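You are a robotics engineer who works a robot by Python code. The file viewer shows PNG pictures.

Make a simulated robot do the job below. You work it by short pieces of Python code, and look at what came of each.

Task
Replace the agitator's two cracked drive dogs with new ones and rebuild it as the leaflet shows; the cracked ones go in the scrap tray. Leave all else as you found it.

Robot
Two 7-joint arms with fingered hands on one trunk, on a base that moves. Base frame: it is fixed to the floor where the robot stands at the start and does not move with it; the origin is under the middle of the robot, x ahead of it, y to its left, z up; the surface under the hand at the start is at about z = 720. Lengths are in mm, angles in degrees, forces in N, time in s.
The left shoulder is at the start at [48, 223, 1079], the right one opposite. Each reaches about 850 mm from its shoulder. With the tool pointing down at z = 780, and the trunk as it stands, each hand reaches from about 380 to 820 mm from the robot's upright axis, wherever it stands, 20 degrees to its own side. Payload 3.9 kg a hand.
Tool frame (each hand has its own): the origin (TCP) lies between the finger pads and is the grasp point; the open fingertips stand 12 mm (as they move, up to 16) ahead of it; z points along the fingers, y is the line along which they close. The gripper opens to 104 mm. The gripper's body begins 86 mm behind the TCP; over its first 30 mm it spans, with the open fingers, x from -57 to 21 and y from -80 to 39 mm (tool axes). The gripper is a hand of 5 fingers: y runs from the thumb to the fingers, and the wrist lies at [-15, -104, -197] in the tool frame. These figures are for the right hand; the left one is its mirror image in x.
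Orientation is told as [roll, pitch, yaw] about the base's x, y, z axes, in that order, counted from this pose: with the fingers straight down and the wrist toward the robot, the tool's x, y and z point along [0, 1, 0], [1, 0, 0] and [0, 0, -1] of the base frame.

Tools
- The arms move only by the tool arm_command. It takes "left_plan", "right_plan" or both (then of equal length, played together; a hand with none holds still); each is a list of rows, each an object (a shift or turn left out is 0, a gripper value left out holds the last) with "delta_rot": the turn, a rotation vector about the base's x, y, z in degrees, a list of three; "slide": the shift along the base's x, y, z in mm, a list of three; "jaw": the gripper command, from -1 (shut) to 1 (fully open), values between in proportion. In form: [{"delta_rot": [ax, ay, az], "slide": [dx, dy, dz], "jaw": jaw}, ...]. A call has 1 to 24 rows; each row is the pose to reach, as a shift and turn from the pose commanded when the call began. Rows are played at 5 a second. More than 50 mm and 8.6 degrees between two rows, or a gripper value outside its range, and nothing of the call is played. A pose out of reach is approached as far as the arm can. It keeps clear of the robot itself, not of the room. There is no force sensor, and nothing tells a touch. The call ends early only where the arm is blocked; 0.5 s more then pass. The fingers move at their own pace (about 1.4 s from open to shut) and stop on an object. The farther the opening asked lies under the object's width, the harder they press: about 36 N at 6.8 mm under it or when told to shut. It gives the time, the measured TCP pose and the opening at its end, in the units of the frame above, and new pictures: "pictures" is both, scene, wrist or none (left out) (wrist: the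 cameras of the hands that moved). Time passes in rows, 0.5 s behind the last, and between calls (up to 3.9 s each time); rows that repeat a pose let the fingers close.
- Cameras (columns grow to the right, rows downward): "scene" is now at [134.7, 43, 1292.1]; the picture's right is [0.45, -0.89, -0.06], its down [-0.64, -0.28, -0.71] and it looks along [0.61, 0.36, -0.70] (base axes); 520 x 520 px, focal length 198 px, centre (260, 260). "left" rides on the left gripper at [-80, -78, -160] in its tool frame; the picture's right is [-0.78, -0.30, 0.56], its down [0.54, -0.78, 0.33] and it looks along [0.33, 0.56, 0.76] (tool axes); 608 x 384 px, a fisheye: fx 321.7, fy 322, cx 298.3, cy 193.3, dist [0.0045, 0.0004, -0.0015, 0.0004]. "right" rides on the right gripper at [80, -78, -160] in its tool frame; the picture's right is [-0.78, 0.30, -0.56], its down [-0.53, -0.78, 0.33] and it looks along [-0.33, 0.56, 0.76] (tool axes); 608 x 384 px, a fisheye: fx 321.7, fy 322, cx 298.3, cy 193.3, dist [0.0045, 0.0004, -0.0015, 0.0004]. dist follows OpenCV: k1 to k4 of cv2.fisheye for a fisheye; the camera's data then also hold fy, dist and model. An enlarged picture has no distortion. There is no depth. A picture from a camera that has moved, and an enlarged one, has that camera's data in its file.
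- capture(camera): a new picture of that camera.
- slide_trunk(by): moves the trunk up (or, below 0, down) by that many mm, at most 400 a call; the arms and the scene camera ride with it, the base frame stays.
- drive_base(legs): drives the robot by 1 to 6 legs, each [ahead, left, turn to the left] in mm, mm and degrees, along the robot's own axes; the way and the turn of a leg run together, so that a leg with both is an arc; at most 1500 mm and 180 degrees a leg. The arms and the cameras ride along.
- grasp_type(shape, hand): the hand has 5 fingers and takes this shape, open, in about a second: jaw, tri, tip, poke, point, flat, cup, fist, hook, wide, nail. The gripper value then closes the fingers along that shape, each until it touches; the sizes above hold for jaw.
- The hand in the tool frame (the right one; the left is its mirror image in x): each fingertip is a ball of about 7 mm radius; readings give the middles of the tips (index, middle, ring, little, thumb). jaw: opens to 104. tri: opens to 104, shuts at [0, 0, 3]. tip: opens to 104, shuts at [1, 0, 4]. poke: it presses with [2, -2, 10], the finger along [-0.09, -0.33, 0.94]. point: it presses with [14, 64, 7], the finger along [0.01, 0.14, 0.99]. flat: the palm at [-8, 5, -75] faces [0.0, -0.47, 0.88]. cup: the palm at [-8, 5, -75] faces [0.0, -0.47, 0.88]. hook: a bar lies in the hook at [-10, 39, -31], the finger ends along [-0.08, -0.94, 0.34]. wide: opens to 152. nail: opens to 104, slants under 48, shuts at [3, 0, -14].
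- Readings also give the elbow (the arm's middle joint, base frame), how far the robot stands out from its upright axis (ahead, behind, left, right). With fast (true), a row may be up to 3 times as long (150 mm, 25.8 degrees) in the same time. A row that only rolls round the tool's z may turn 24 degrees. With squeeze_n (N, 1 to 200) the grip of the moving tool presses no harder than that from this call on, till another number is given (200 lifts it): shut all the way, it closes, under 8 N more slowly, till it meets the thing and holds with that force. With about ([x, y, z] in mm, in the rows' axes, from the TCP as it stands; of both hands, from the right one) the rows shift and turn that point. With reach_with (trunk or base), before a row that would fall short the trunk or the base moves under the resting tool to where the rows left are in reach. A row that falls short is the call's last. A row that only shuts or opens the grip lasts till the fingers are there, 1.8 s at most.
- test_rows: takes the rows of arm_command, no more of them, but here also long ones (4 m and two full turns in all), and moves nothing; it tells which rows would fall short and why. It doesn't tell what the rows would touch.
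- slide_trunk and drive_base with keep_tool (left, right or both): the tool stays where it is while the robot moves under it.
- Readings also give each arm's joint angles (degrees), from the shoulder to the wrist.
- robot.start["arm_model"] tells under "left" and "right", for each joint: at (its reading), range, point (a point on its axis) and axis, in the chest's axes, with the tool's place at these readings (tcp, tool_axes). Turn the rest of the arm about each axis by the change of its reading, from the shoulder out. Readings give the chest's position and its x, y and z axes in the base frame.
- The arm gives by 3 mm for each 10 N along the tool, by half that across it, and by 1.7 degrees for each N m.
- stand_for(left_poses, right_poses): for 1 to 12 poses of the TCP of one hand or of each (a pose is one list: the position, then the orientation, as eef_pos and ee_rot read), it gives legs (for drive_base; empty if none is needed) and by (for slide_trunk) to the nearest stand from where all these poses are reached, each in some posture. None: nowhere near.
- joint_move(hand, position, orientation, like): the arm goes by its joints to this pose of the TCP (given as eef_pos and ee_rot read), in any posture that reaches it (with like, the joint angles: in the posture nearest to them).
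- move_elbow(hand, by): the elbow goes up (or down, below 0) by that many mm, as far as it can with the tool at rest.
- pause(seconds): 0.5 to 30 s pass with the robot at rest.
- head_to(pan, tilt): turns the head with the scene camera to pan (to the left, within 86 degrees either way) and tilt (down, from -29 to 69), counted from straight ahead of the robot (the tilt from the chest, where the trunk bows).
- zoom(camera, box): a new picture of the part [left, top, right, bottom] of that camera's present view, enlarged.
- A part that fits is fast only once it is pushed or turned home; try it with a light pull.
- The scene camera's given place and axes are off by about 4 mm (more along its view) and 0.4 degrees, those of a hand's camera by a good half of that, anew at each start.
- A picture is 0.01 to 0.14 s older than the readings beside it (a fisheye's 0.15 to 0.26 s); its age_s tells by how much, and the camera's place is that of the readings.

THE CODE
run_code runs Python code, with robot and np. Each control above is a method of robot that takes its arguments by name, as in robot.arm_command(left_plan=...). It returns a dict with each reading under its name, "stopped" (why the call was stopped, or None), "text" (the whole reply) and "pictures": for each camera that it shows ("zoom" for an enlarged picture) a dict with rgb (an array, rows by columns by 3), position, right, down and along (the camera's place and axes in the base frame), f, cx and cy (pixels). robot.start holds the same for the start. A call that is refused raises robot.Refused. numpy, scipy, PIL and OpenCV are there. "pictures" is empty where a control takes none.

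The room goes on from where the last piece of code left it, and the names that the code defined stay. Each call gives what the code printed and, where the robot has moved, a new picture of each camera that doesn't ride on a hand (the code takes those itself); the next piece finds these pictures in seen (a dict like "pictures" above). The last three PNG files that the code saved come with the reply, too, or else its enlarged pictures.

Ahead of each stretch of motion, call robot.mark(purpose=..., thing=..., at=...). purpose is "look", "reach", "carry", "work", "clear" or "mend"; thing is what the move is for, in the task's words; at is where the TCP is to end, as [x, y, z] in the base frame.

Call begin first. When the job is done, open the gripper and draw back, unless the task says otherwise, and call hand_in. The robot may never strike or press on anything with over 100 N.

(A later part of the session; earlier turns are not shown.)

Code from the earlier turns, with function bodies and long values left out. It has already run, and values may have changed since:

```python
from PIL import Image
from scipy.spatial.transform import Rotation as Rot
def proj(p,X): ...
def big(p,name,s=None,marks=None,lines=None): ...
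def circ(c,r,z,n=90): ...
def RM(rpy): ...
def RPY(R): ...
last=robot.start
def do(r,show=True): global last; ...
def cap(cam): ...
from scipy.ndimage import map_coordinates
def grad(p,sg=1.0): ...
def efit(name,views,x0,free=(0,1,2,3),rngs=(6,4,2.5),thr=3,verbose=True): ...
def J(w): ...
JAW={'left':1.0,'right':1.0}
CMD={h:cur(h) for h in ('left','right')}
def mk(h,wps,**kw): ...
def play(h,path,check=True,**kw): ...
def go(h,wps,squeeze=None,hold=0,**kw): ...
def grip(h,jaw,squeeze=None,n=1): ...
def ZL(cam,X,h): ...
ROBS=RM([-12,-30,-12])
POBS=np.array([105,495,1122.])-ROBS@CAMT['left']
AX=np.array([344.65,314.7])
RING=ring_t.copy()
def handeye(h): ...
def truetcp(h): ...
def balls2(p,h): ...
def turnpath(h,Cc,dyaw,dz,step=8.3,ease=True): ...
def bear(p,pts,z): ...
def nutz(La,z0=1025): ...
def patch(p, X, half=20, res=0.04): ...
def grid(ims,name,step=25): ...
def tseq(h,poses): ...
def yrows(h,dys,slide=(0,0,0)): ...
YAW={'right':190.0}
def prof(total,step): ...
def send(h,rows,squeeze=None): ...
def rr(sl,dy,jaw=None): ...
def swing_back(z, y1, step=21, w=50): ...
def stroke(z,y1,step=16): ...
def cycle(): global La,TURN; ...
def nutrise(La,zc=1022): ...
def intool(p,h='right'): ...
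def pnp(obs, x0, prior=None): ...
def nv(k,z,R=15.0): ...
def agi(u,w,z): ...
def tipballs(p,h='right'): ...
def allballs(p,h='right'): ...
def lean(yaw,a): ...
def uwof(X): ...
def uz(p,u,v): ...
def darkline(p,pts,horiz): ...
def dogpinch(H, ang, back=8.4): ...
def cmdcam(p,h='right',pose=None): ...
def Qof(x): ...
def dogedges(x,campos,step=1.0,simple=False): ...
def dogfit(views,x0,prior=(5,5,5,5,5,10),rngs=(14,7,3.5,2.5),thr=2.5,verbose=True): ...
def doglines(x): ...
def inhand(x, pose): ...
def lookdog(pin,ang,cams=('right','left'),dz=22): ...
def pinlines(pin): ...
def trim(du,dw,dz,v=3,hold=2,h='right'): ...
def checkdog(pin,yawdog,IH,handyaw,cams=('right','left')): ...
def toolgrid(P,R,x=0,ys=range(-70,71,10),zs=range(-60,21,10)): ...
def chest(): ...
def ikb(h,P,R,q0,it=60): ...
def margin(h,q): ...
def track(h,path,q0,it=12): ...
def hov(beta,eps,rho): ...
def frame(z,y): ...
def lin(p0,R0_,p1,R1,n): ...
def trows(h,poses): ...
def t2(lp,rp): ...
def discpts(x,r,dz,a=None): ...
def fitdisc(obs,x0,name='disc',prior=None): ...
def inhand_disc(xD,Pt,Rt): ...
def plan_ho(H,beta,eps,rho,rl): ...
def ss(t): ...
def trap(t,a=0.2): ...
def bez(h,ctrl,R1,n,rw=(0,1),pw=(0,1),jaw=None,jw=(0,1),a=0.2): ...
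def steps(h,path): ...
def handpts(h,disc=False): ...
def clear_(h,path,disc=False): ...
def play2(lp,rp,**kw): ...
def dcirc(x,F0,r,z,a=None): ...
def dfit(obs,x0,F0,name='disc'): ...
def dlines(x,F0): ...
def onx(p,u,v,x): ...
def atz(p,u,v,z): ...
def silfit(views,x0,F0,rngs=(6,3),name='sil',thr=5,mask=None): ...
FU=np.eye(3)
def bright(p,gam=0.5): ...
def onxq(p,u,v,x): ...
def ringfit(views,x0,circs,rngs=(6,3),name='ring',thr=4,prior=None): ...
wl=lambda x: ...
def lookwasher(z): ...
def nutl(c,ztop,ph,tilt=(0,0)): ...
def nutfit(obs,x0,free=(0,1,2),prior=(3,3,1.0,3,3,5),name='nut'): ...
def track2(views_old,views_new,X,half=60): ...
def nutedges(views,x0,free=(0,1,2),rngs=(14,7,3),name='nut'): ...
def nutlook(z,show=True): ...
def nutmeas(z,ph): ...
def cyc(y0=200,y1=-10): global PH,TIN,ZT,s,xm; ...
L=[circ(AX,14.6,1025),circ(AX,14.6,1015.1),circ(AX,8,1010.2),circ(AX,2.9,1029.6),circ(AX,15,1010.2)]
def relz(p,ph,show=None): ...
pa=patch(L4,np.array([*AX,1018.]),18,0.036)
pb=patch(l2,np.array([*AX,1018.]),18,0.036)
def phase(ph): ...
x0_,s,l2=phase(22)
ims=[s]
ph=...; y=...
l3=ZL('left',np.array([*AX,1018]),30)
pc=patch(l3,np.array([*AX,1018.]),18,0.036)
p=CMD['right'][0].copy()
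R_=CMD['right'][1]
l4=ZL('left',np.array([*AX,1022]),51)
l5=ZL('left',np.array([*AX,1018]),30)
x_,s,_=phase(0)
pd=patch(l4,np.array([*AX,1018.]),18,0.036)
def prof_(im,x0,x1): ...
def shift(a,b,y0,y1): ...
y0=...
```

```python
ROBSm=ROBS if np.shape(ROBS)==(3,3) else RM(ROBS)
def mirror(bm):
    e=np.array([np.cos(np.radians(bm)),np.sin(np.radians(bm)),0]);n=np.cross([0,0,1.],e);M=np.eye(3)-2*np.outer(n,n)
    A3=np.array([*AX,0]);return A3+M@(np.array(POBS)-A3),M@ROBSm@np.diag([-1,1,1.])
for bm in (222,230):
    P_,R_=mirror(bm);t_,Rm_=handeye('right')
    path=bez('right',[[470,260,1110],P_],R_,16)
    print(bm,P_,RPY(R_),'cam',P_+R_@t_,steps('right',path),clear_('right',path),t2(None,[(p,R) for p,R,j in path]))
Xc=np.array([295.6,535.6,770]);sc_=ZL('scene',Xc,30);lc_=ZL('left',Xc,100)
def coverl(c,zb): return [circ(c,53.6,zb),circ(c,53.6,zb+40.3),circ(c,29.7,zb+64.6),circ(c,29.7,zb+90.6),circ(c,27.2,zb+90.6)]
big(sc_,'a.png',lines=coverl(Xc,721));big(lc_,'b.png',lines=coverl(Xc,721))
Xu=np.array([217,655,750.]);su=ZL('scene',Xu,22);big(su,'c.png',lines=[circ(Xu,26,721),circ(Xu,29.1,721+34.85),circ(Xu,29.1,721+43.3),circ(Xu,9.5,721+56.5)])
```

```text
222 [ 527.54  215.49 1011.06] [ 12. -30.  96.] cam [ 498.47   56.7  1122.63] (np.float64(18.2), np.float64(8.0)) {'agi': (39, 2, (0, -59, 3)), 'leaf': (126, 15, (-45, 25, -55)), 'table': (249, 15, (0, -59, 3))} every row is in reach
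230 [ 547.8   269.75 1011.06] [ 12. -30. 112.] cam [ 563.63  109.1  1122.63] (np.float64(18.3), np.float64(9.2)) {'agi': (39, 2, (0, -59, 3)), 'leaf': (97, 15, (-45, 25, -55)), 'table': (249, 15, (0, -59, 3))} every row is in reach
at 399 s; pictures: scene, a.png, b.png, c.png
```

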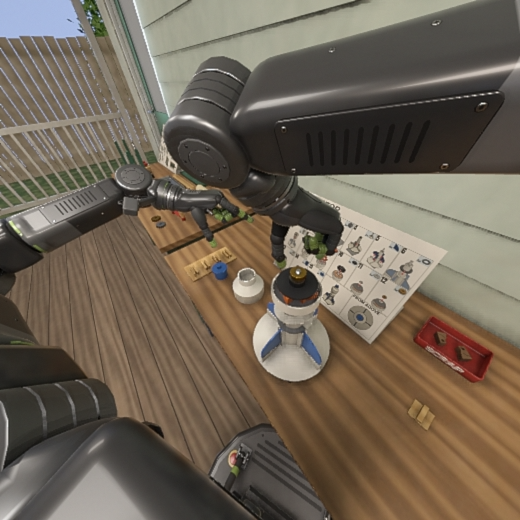

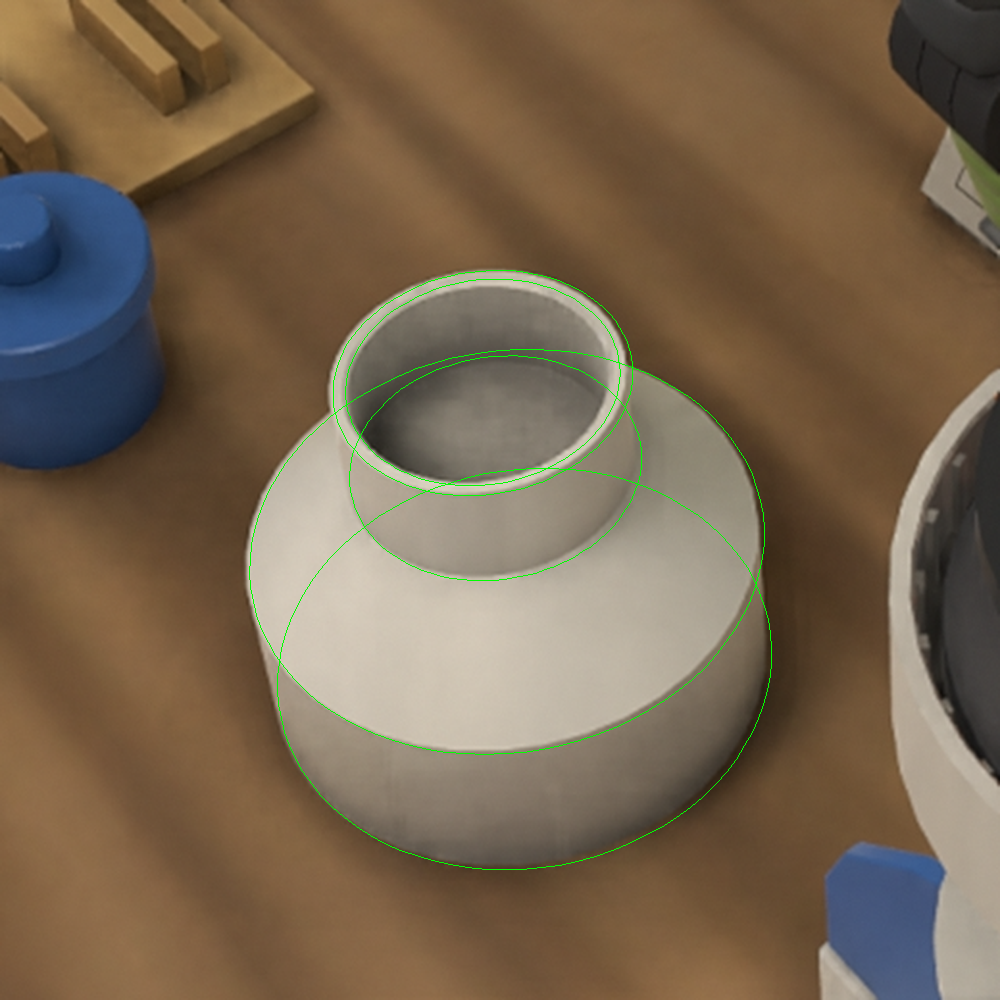

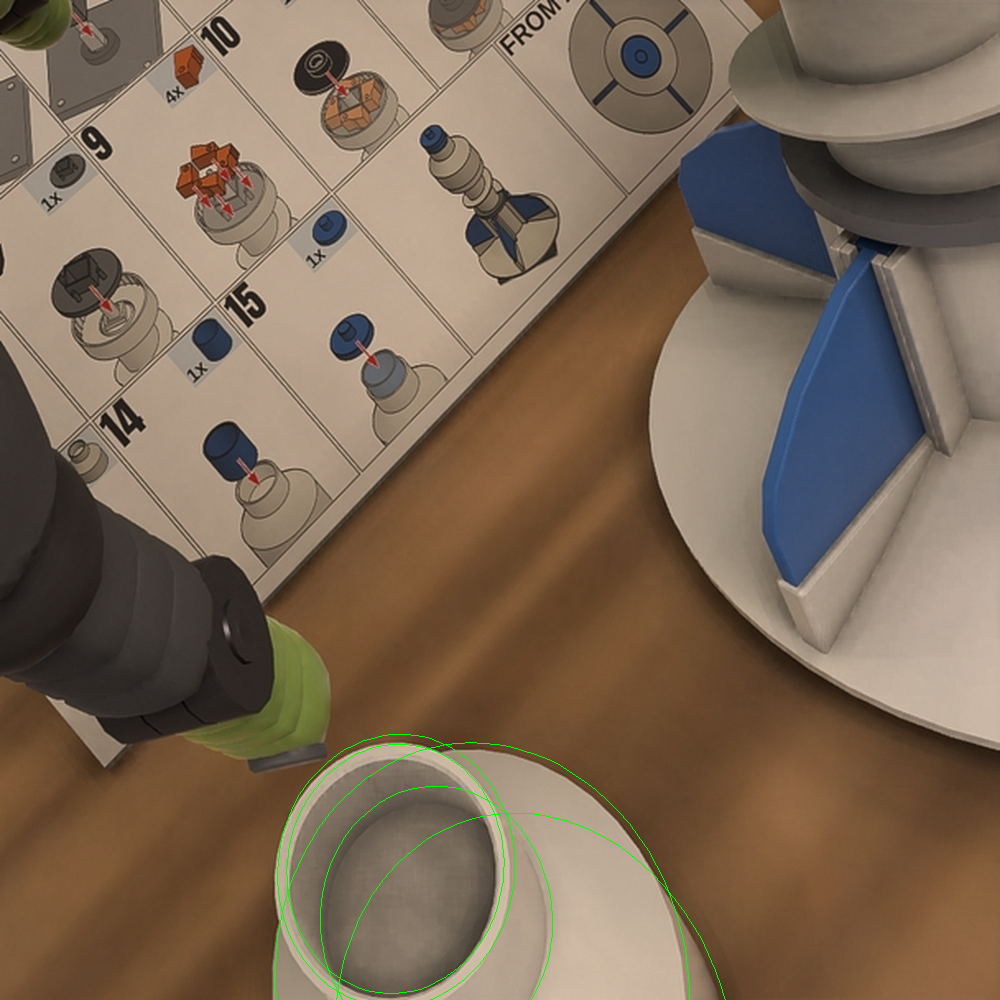

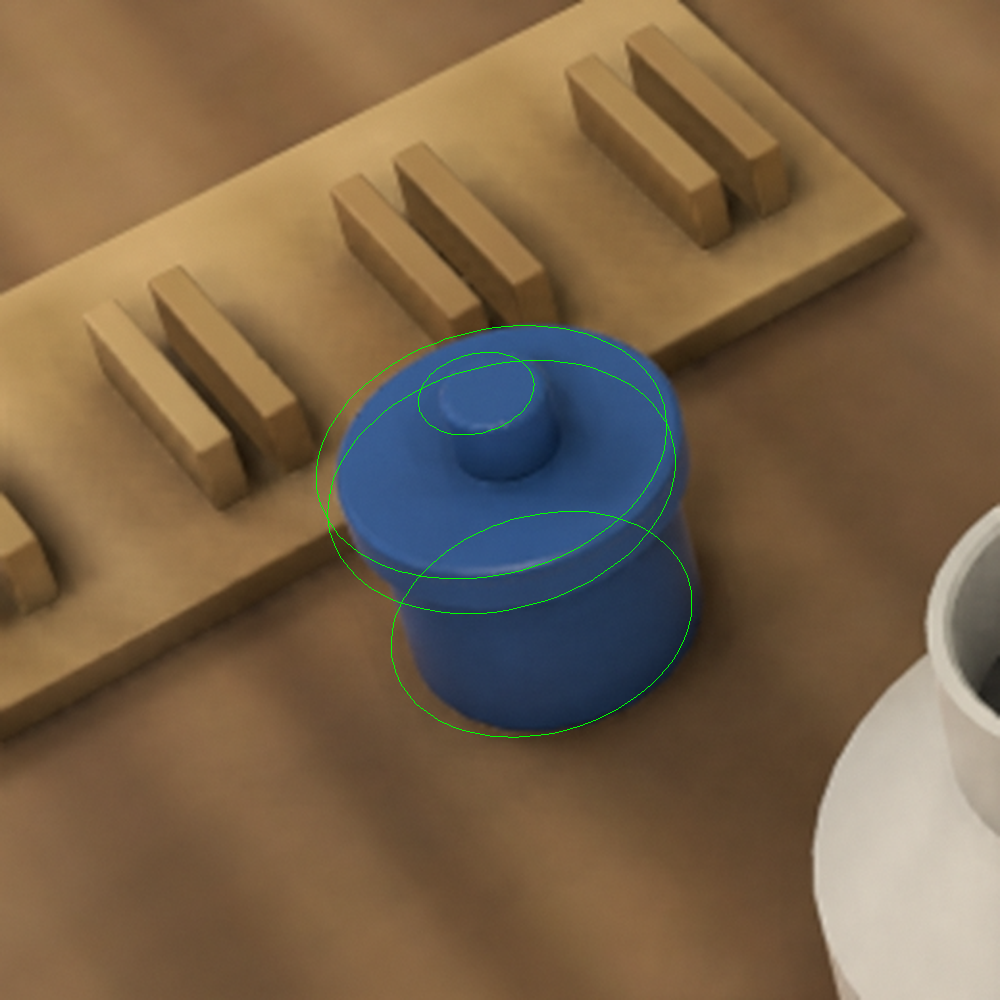

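```python
xc_=efit('cover shoulder',[(sc_,[(-100,100)])],[295,535.8,761.3,53.6],free=(0,1),rngs=(6,3))
xk=efit('neck top',[(sc_,'far'),(lc_,'far')],[295,535.8,811.6,29.7],free=(0,1,2),rngs=(8,4,2.5))
COV=(xc_[:2]+xk[:2])/2;RC=RM([0,0,25])
robot.mark(purpose='reach',thing='cover',at=[float(COV[0]),float(COV[1]),800.5])
do(robot.grasp_type(shape='tri',hand='left'),False);JAW['left']=1.0
PRO,RRO=mirror(226);n=18
rp=bez('right',[[470,260,1110],PRO],RRO,n,a=0.15)
lp=bez('left',[[COV[0]-8,COV[1]-4,950],[COV[0]-1,COV[1],900],[COV[0]-1,COV[1],832]],RC,12,rw=(0,0.8),jaw=J(84),a=0.25)
print(steps('left',lp),steps('right',rp),clear_('left',lp),clear_('right',rp))
play2(lp,rp+[rp[-1]])
Plt,Rlt=truetcp('left');print(Plt,Plt-CMD['left'][0],last['left_fingertips'])
l=ZL('left',np.array([*COV,800]),110);big(l,'a.png',lines=coverl(COV,721)+balls2(l,'left'))
g=ZL('right',np.array([*AX,995]),75);big(g,'b.png',lines=[circ(RING,50,980.7),circ(AX,40,997.2),circ(AX,15,1025)])
big(cap('right'),'c.png')
```

```text
cover shoulder [294.93 536.83 761.3   53.6 ] n [65] med px 0.21
neck top [295.08 537.44 810.11  29.7 ] n [51, 51] med px 0.23
(np.float64(20.7), np.float64(7.1)) (np.float64(15.2), np.float64(7.2)) {'agi': (61, 10, (-80, -78, -160)), 'leaf': (124, 11, (0, 59, 3)), 'table': (99, 11, (0, 59, 3))} {'agi': (39, 3, (0, -59, 3)), 'leaf': (109, 17, (-45, 25, -55)), 'table': (249, 17, (0, -59, 3))}
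left cmd [294.01 537.14 832.  ] [ 0.  0. 25.] | meas-cmd [ 3.59 -0.24 -0.8 ] [0.05 0.13 0.2 ] | w 86.8 q [-51.7, 113.5, 39.7, 114.1, 66.3, -34.9, 42.9] t 403.6 rows 19 stopped None
  elbow [-82.1, 486.4, 1150.6]
right cmd [ 539.57  241.91 1011.06] [ 12. -30. 104.] | meas-cmd [-0.27 -0.61  0.14] [-0.08 -0.11 -0.15] | w 52.5 q [94.5, 57.8, -80.7, 109.4, 125.8, -36.0, -26.1] t 403.6 rows 19 stopped None
  elbow [634.0, -228.7, 1086.9]
loc left 40 [-0.28 -0.28  0.35 -0.13  0.07 -0.14]
[297.53 537.27 830.03] [ 3.52  0.13 -1.97] [[-8.8, 48.8, 3.4], [9.3, 49.4, 4.1], [25.0, -7.0, -55.2], [35.4, -8.1, -61.8], [-0.1, -49.2, 3.1]]
loc right 78 [ 0.26  0.65  0.71  0.    0.02 -0.01]
at 404 s; pictures: scene, a.png, b.png, c.png
```

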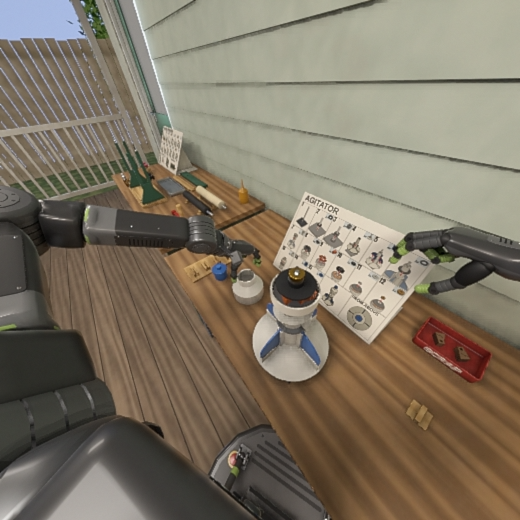

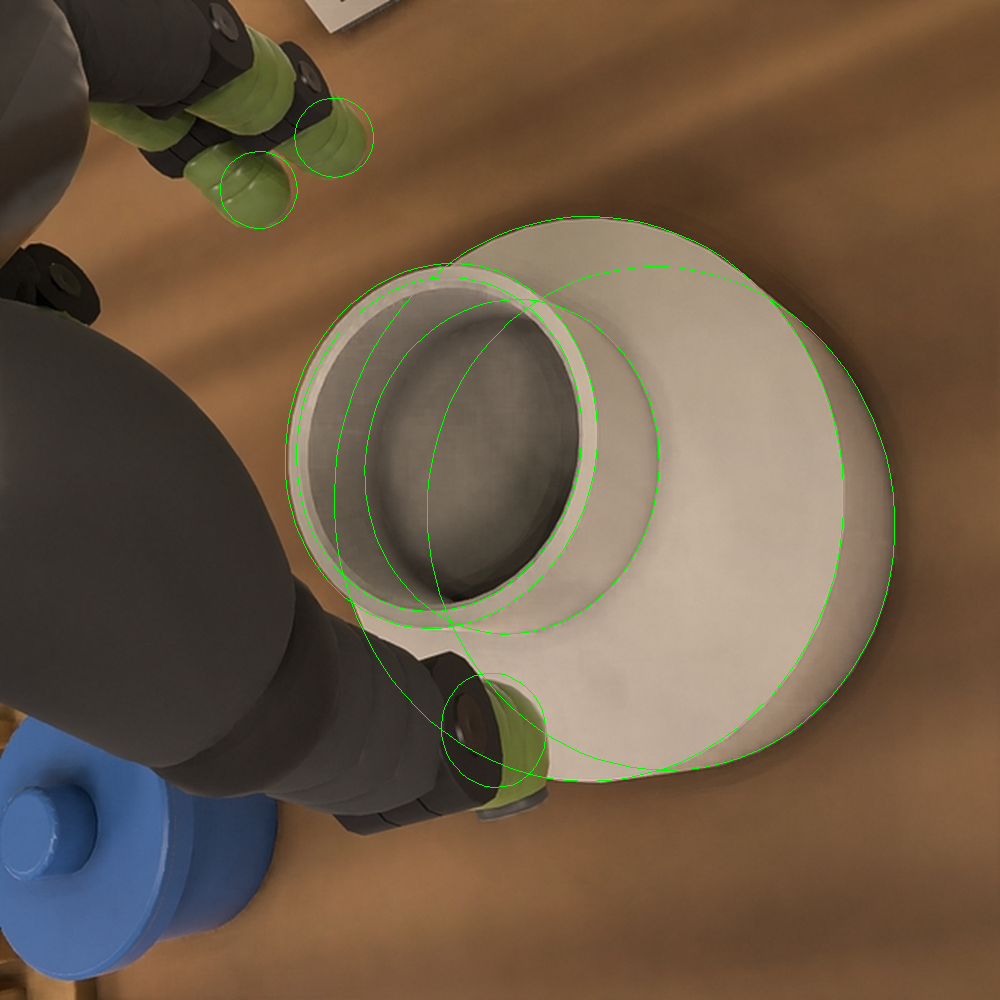

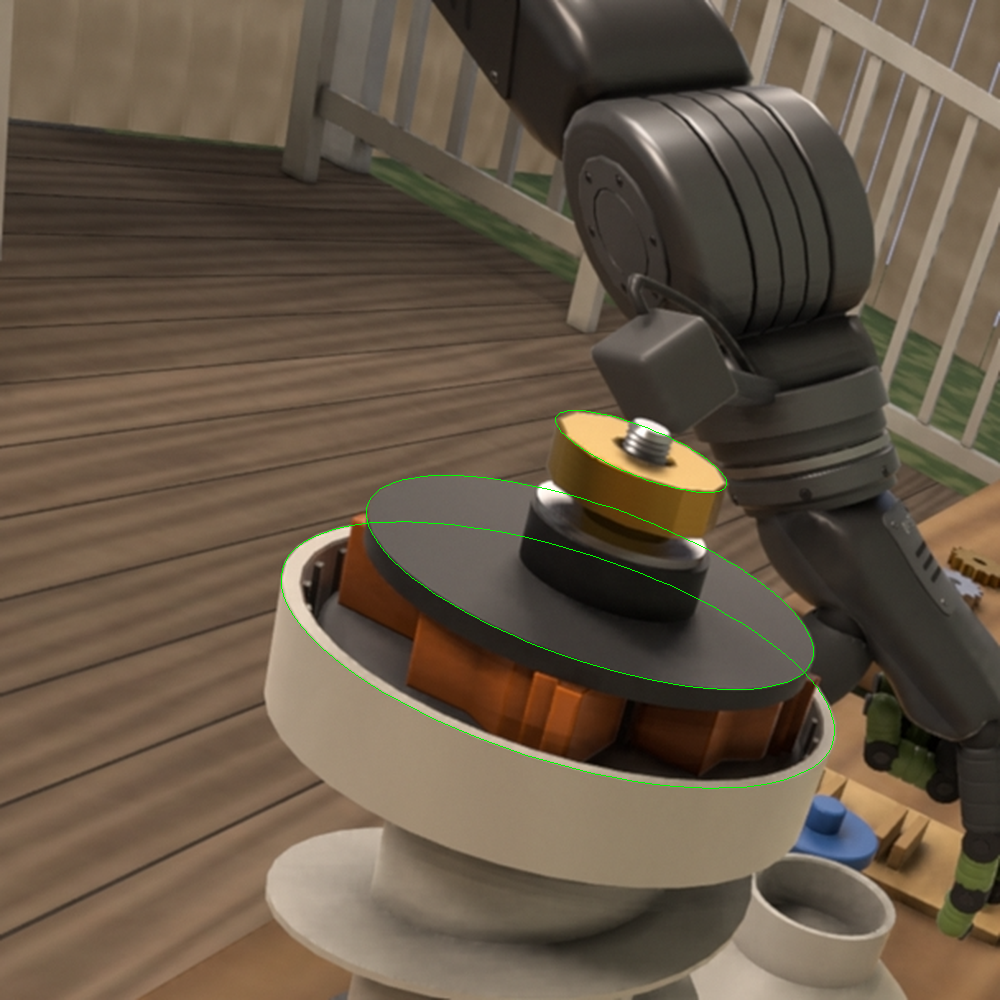

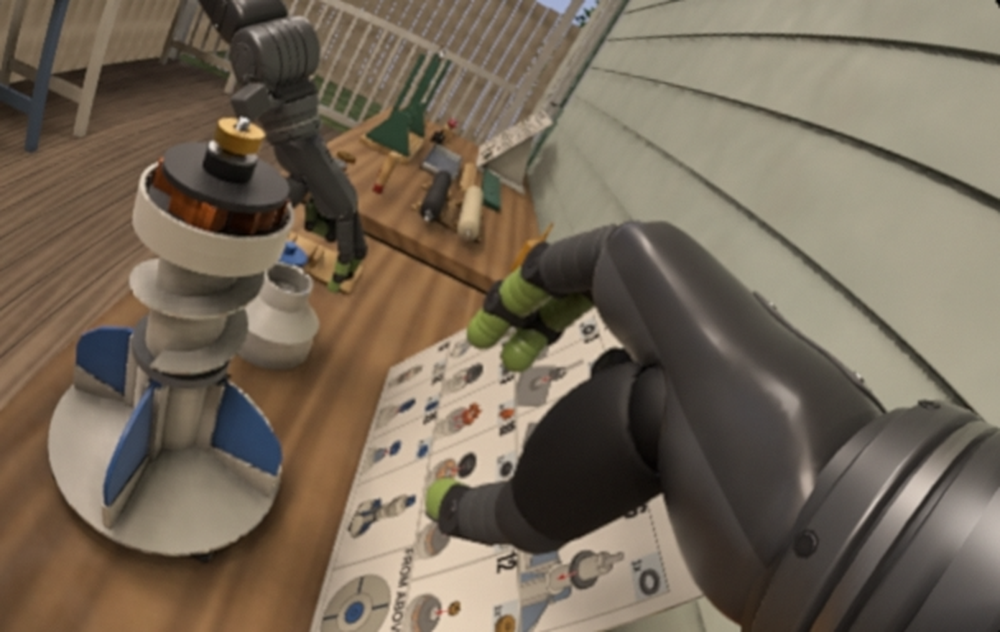

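```python
go('left',[dict(p=[292.8,537.0,822],b=6),dict(p=[292.8,537.0,801.5],jaw=J(76))],v=9,v0=6,v1=3,hold=1)
Plt,Rlt=truetcp('left');print(Plt,'cover in tool',Rlt.T@(np.r_[COV,800]-Plt))
grip('left',-1,20,3)
robot.mark(purpose='carry',thing='cover onto the ring',at=[float(RING[0]),float(RING[1]),1053.4])
go('left',[dict(p=CMD['left'][0]+[0,0,30])],v=12,v0=4,v1=7,hold=1)
Plt,Rlt=truetcp('left');print(Plt,last['left_fingertips'])
l=ZL('left',Plt-[0,0,20],120);s=ZL('scene',Plt-[0,0,30],30)
def cvl(x): return [dcirc(x,FU,53.6,0),dcirc(x,FU,53.6,40.3),dcirc(x,FU,29.7,64.6),dcirc(x,FU,29.7,90.0)]
CVC=[(53.6,0,[(-75,75)]),(53.6,40.3,[(-120,120)]),(29.7,90.0,[(110,250)]),(29.7,64.6,[(-50,50)])]
xv=ringfit([l,s],np.r_[Plt[:2],Plt[2]-79.3,0,0],CVC,rngs=(14,7,3),name='cover')
FV=Rot.from_rotvec([xv[3],xv[4],0],degrees=True).as_matrix();cV=Rlt.T@(xv[:3]-Plt);nV=Rlt.T@FV[:,2];print('bottom centre in tool',cV,nV)
big(l,'a.png',lines=cvl(xv));big(s,'b.png',lines=cvl(xv))
```

```text
left cmd [292.8 537.  801.5] [ 0.  0. 25.] | meas-cmd [1.3 2.  0.3] [0.05 0.13 0.2 ] | w 75.4 q [-53.3, 115.1, 36.1, 113.2, 60.3, -30.6, 48.3] t 405.0 rows 5 stopped None
loc left 20 [ 0.68 -0.98  0.39 -0.04  0.06 -0.03]
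[294.78 538.28 801.1 ] cover in tool [-1.14 -0.28  1.1 ]
left cmd [292.8 537.  801.5] [ 0.  0. 25.] | meas-cmd [1.4 2.1 0.1] [0.05 0.13 0.2 ] | w 48.9 q [-53.4, 115.1, 36.1, 113.2, 60.3, -30.6, 48.3] t 406.8 rows 0 stopped None
  tips [[-8.3, 33.7, 4.0], [8.5, 31.3, 3.8], [25.9, -6.7, -59.6], [35.6, -7.7, -65.9], [0.0, -33.3, 2.8]]
left cmd [292.8 537.  831.5] [ 0.  0. 25.] | meas-cmd [ 1.2 -1.4  0. ] [0.05 0.13 0.2 ] | w 47.4 q [-47.4, 114.2, 35.1, 114.9, 66.7, -33.6, 43.7] t 407.9 rows 4 stopped None
loc left 39 [ 1.4  -0.69 -0.55 -0.07  0.   -0.08]
[294.68 536.   830.51] [[-8.3, 33.7, 4.0], [8.5, 31.3, 3.8], [25.0, -6.2, -64.5], [36.8, -5.8, -69.7], [0.0, -33.3, 2.8]]
loc scene 124 [ 0.26  0.02  0.15 -0.04 -0.03  0.01]
cover [294.65 535.45 750.38   0.59   0.3 ] n [47, 69, 31, 32, 51, 79, 46, 33] med 0.27
bottom centre in tool [-0.6   0.01 80.13] [-0.01 -0.   -1.  ]
at 408 s; pictures: scene, a.png, b.png
```

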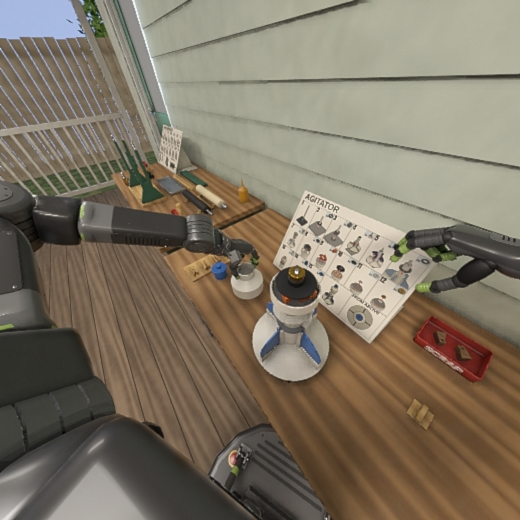

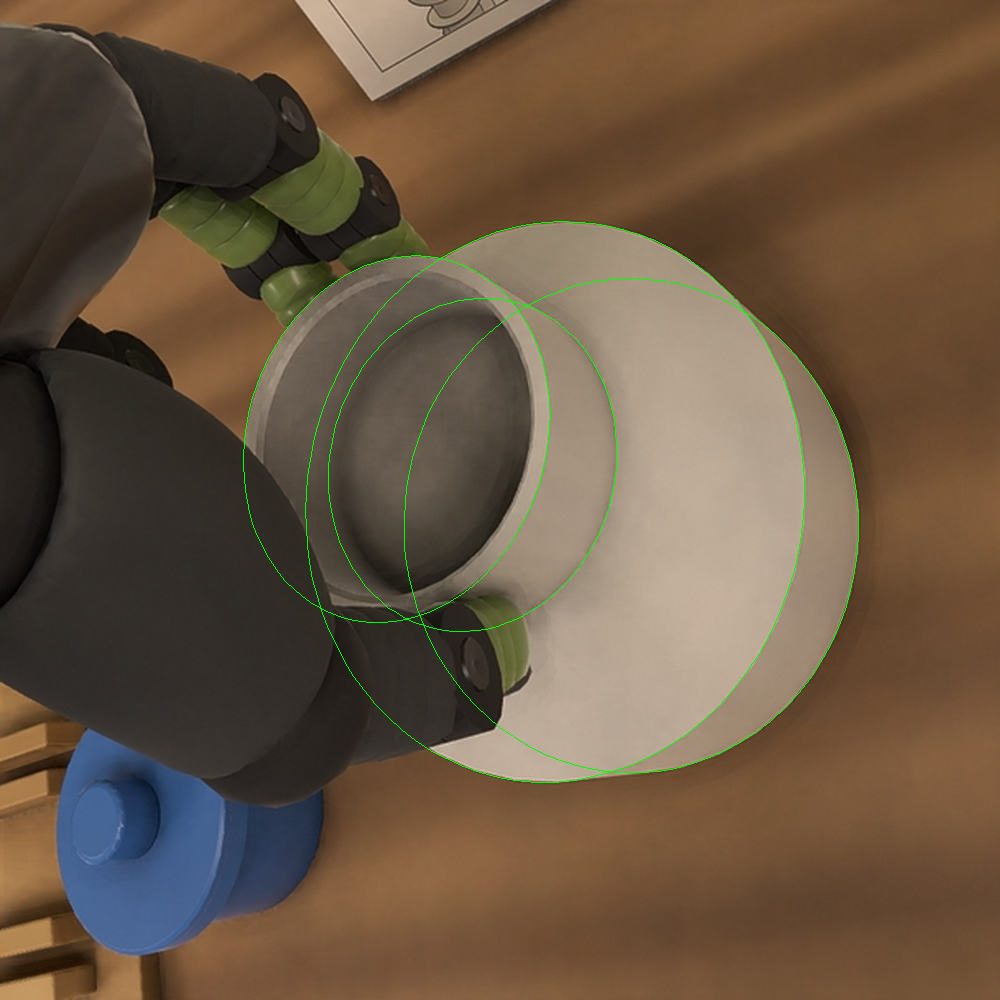

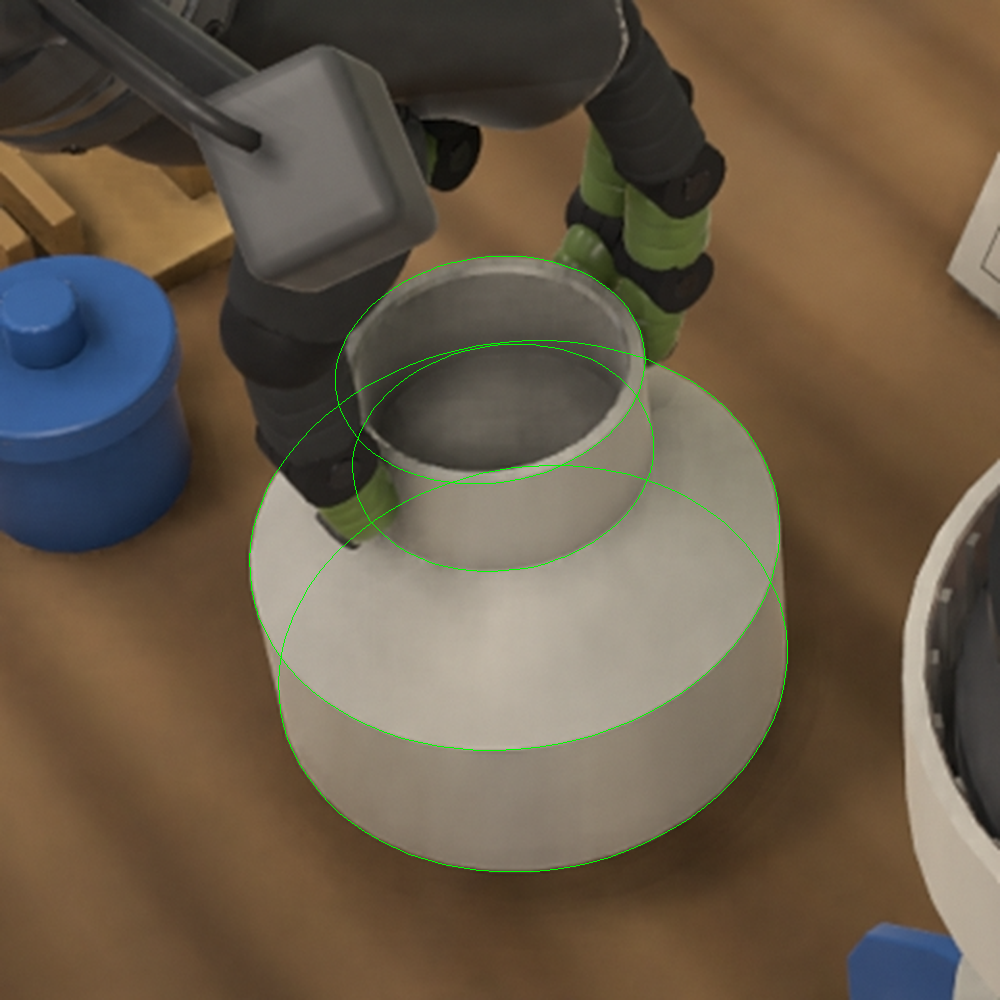

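```python
sr=ZL('scene',np.array([*AX,985]),36);gr=ZL('right',np.array([*AX,985]),70)
xr=efit('ring top',[(sr,[(-100,100)]),(gr,[(-120,-85),(85,120)])],[*RING[:2],980.7,50],free=(0,1),rngs=(5,3))
xr2=efit('ring bottom',[(gr,[(-70,70)]),(sr,[(-60,60)])],[*xr[:2],958,50],free=(0,1,2),rngs=(14,6,3))
lu=ZL('left',np.array([219,655,765.]),70);su=ZL('scene',np.array([219,655,755.]),22)
xu=efit('lid top',[(su,'far'),(lu,[(100,170)])],[219.5,655,764,29.1],free=(0,1,2),rngs=(16,8,3))
big(sr,'c.png',lines=[circ(xr,50,980.7),circ(xr2,50,xr2[2])])
tg=np.array([xr[0],xr[1],996.0])-RC@cV-[1.2,0.3,0]
wps=[dict(p=[297,528,1120],b=110),dict(p=[tg[0]-3,tg[1]+12,1150],b=40),dict(p=[tg[0],tg[1],1122],b=14,v=18),dict(p=tg,v=13)]
path=mk('left',wps,v=38,v1=3)
print('lowest near axis',[(round(np.hypot(*(p[:2]-AX))),round(p[2]-80)) for p,R,j in path])
```

```text
loc right 78 [-0.16  0.56  1.11  0.    0.02 -0.02]
ring top [344.42 314.43 980.7   50.  ] n [64, 22] med px 0.22
ring bottom [344.38 314.34 956.89  50.  ] n [47, 40] med px 0.25
lid top [219.79 659.74 758.97  29.1 ] n [51, 13] med px 0.23
lowest near axis [(228, 770), (227, 803), (225, 841), (224, 879), (223, 916), (221, 954), (211, 991), (190, 1022), (159, 1043), (123, 1054), (85, 1059), (48, 1065), (15, 1066), (4, 1050), (2, 1032), (2, 1018), (2, 1006), (2, 996)]
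at 408 s; pictures: c.png
```

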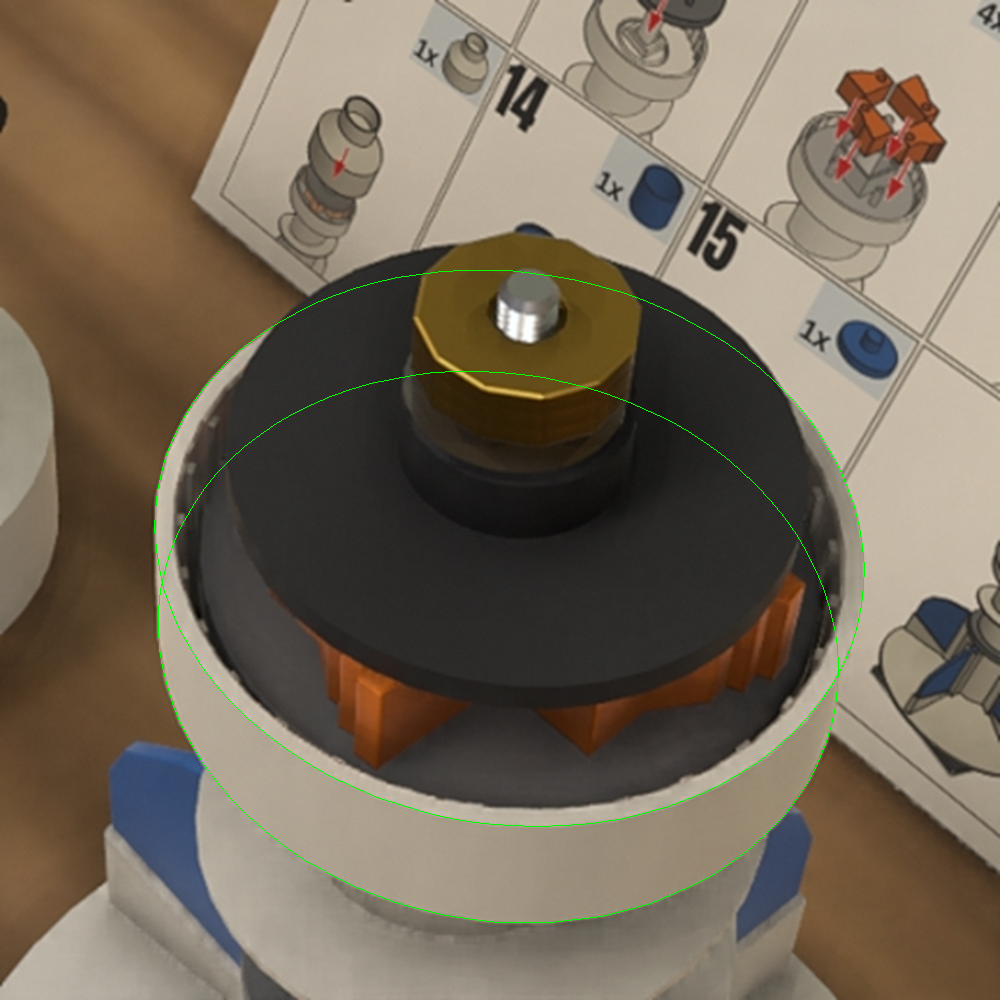

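```python
RINGC=xr[:2].copy()
play('left',path+[path[-1]]*2)
def lookcover(zb,x0=None,rngs=(22,10,5,2.5)):
    s=ZL('scene',np.array([*AX,zb+20]),50);g=ZL('right',np.array([*AX,zb+20]),90)
    x0=np.r_[RINGC,zb,0,0] if x0 is None else x0
    x=ringfit([s,g],x0,[(53.6,0,[(-80,80)]),(53.6,40.3,[(-100,100)]),(29.7,64.6,[(-60,60)])],rngs=rngs,name='cover')
    r=efit('ring bottom',[(g,[(-70,70)]),(s,[(-50,50)])],[*RINGC,956.9,50],free=(0,1),rngs=(5,3))
    print('cover - ring',x[:2]-r[:2],'bottom z',x[2].round(2))
    for p,n in zip((s,g),'ab'): big(p,n+'.png',lines=cvl(x)+[circ(r,50,956.9),circ(r,50,980.7)])
    return x
xv=lookcover(996)
```

```text
left cmd [ 342.96  314.67 1076.13] [ 0.  0. 25.] | meas-cmd [3.24 0.03 1.77] [0.05 0.13 0.2 ] | w 46.9 q [-14.7, 140.2, 56.2, 128.2, 105.6, -57.0, 63.8] t 412.7 rows 20 stopped None
loc scene 71 [-0.36 -0.03 -0.39  0.01  0.02 -0.01]
loc right 78 [-0.42 -1.06 -0.22  0.01 -0.03 -0.02]
cover [347.58 312.52 996.     0.05   0.11] n [51, 66, 38, 54, 60, 34] med 0.32
ring bottom [344.31 314.23 956.9   50.  ] n [47, 32] med px 0.27
cover - ring [ 3.27 -1.71] bottom z 996.0
at 413 s; pictures: scene, a.png, b.png
```

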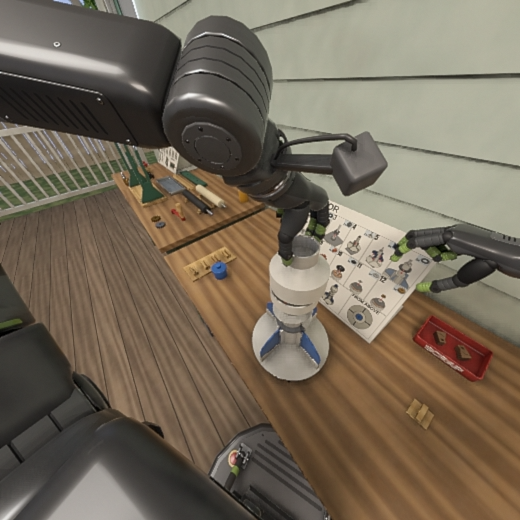

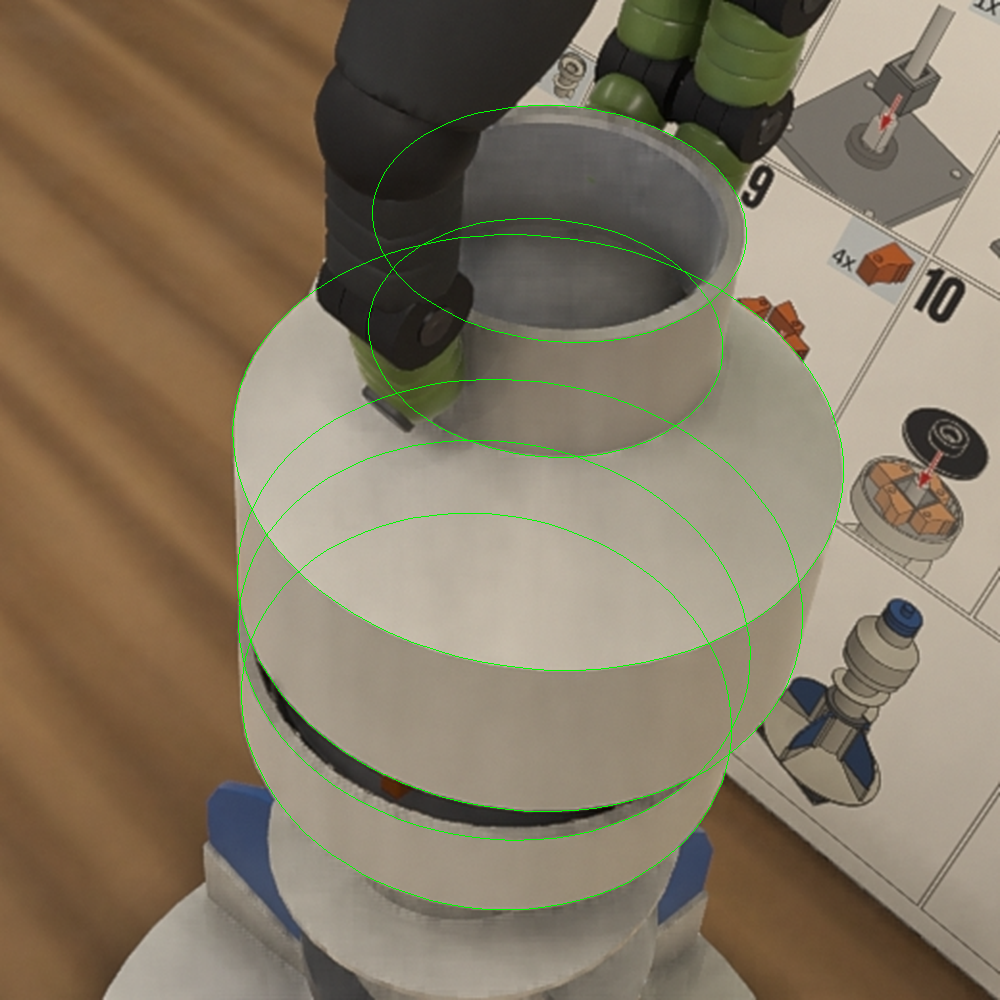

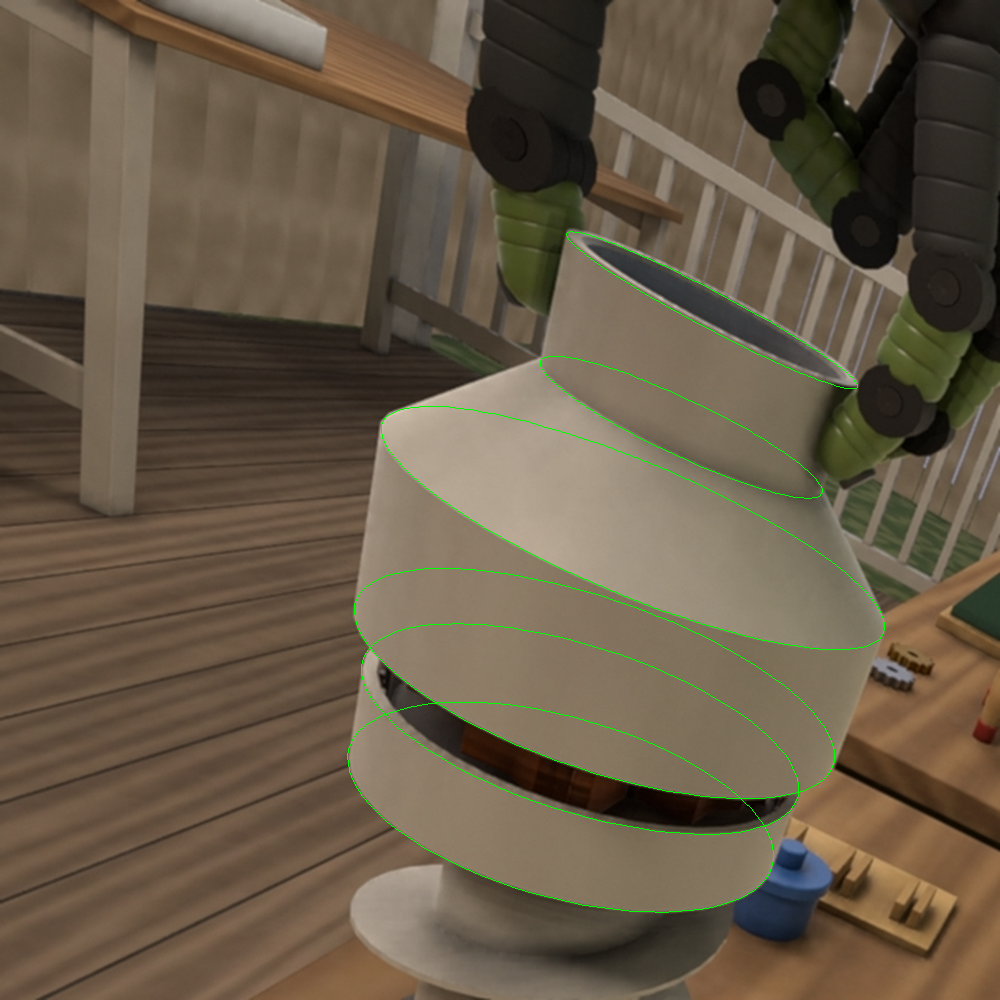

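```python
p=CMD['left'][0]+[-1.6,0.9,0]
go('left',[dict(p=p+[0,0,-3],b=2),dict(p=p+[0,0,-12])],v=4,v0=3,v1=2,acc=3,hold=2)
xv=lookcover(984)
```

```text
left cmd [ 341.36  315.57 1064.13] [ 0.  0. 25.] | meas-cmd [ 0.74 -0.17 -0.13] [0.14 0.18 0.2 ] | w 46.4 q [-15.0, 139.7, 54.9, 130.3, 103.3, -55.8, 65.7] t 413.9 rows 6 stopped None
loc scene 72 [-0.44  0.13 -0.36  0.    0.03 -0.01]
loc right 78 [-0.46 -1.01 -0.13  0.01 -0.04 -0.02]
cover [343.77 313.33 983.91  -0.03  -0.05] n [32, 64, 34, 50, 59, 37] med 0.49
ring bottom [344.22 314.28 956.9   50.  ] n [47, 33] med px 0.26
cover - ring [-0.45 -0.95] bottom z 983.91
at 414 s; pictures: scene, a.png, b.png
```

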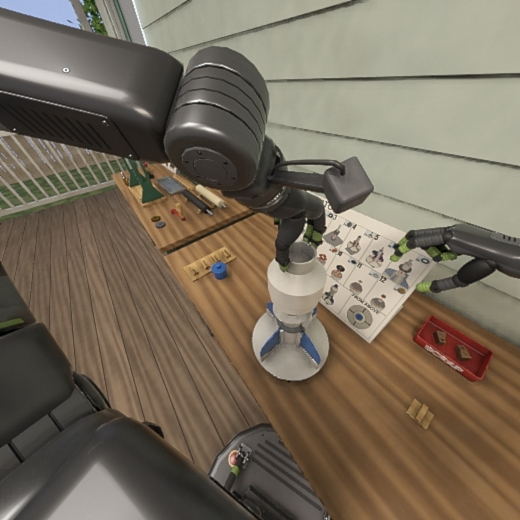

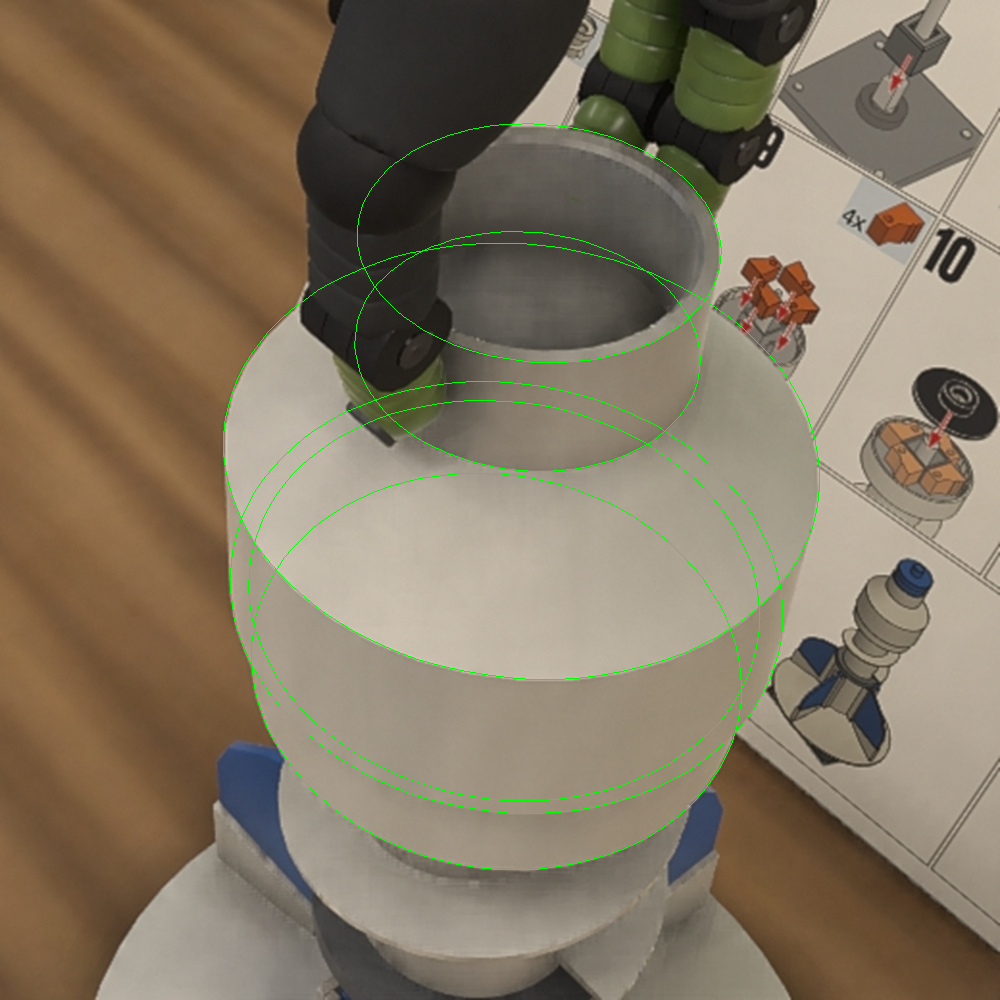

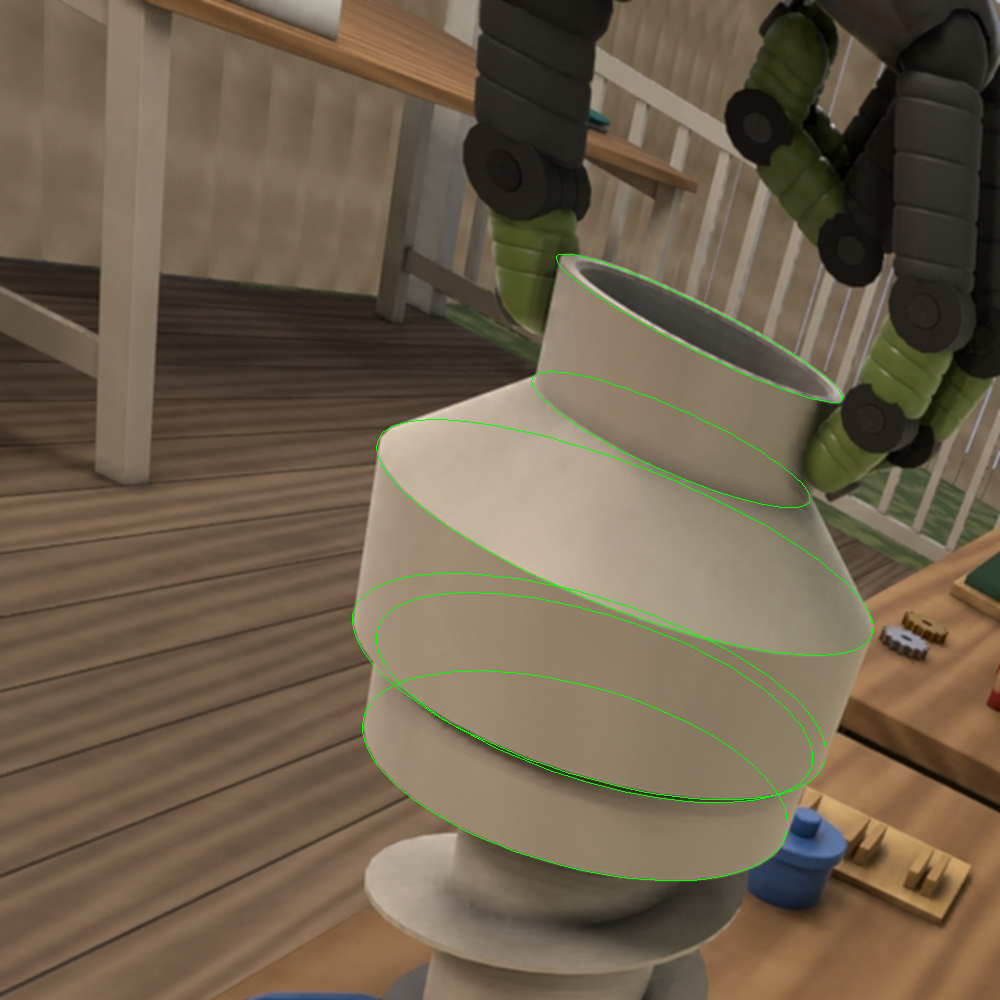

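```python
p=CMD['left'][0]+[0,0.7,0]
go('left',[dict(p=p+[0,0,-1.5],b=1),dict(p=p+[0,0,-11.3])],v=2.6,v0=2,v1=1.5,acc=2,hold=2)
xv=lookcover(974);print(last['left_fingertips'])
```

```text
left cmd [ 341.36  316.27 1052.83] [ 0.  0. 25.] | meas-cmd [ 1.54 -0.67  1.17] [0.18 0.08 0.2 ] | w 46.4 q [-16.6, 139.3, 54.9, 131.5, 100.5, -55.4, 67.6] t 415.4 rows 7 stopped None
loc scene 71 [-0.42 -0.01 -0.37  0.01  0.02 -0.01]
loc right 78 [-0.47 -0.85 -0.04  0.01 -0.04 -0.03]
cover [344.37 314.03 973.34   0.01  -0.18] n [33, 65, 32, 47, 63, 37] med 0.48
ring bottom [344.52 314.13 956.9   50.  ] n [46, 27] med px 0.28
cover - ring [-0.15 -0.1 ] bottom z 973.34
[[-8.3, 33.7, 4.0], [9.3, 30.5, 4.1], [25.3, -4.6, -65.6], [36.1, -5.0, -70.1], [-2.2, -32.4, 3.5]]
at 415 s; pictures: scene, a.png, b.png
```

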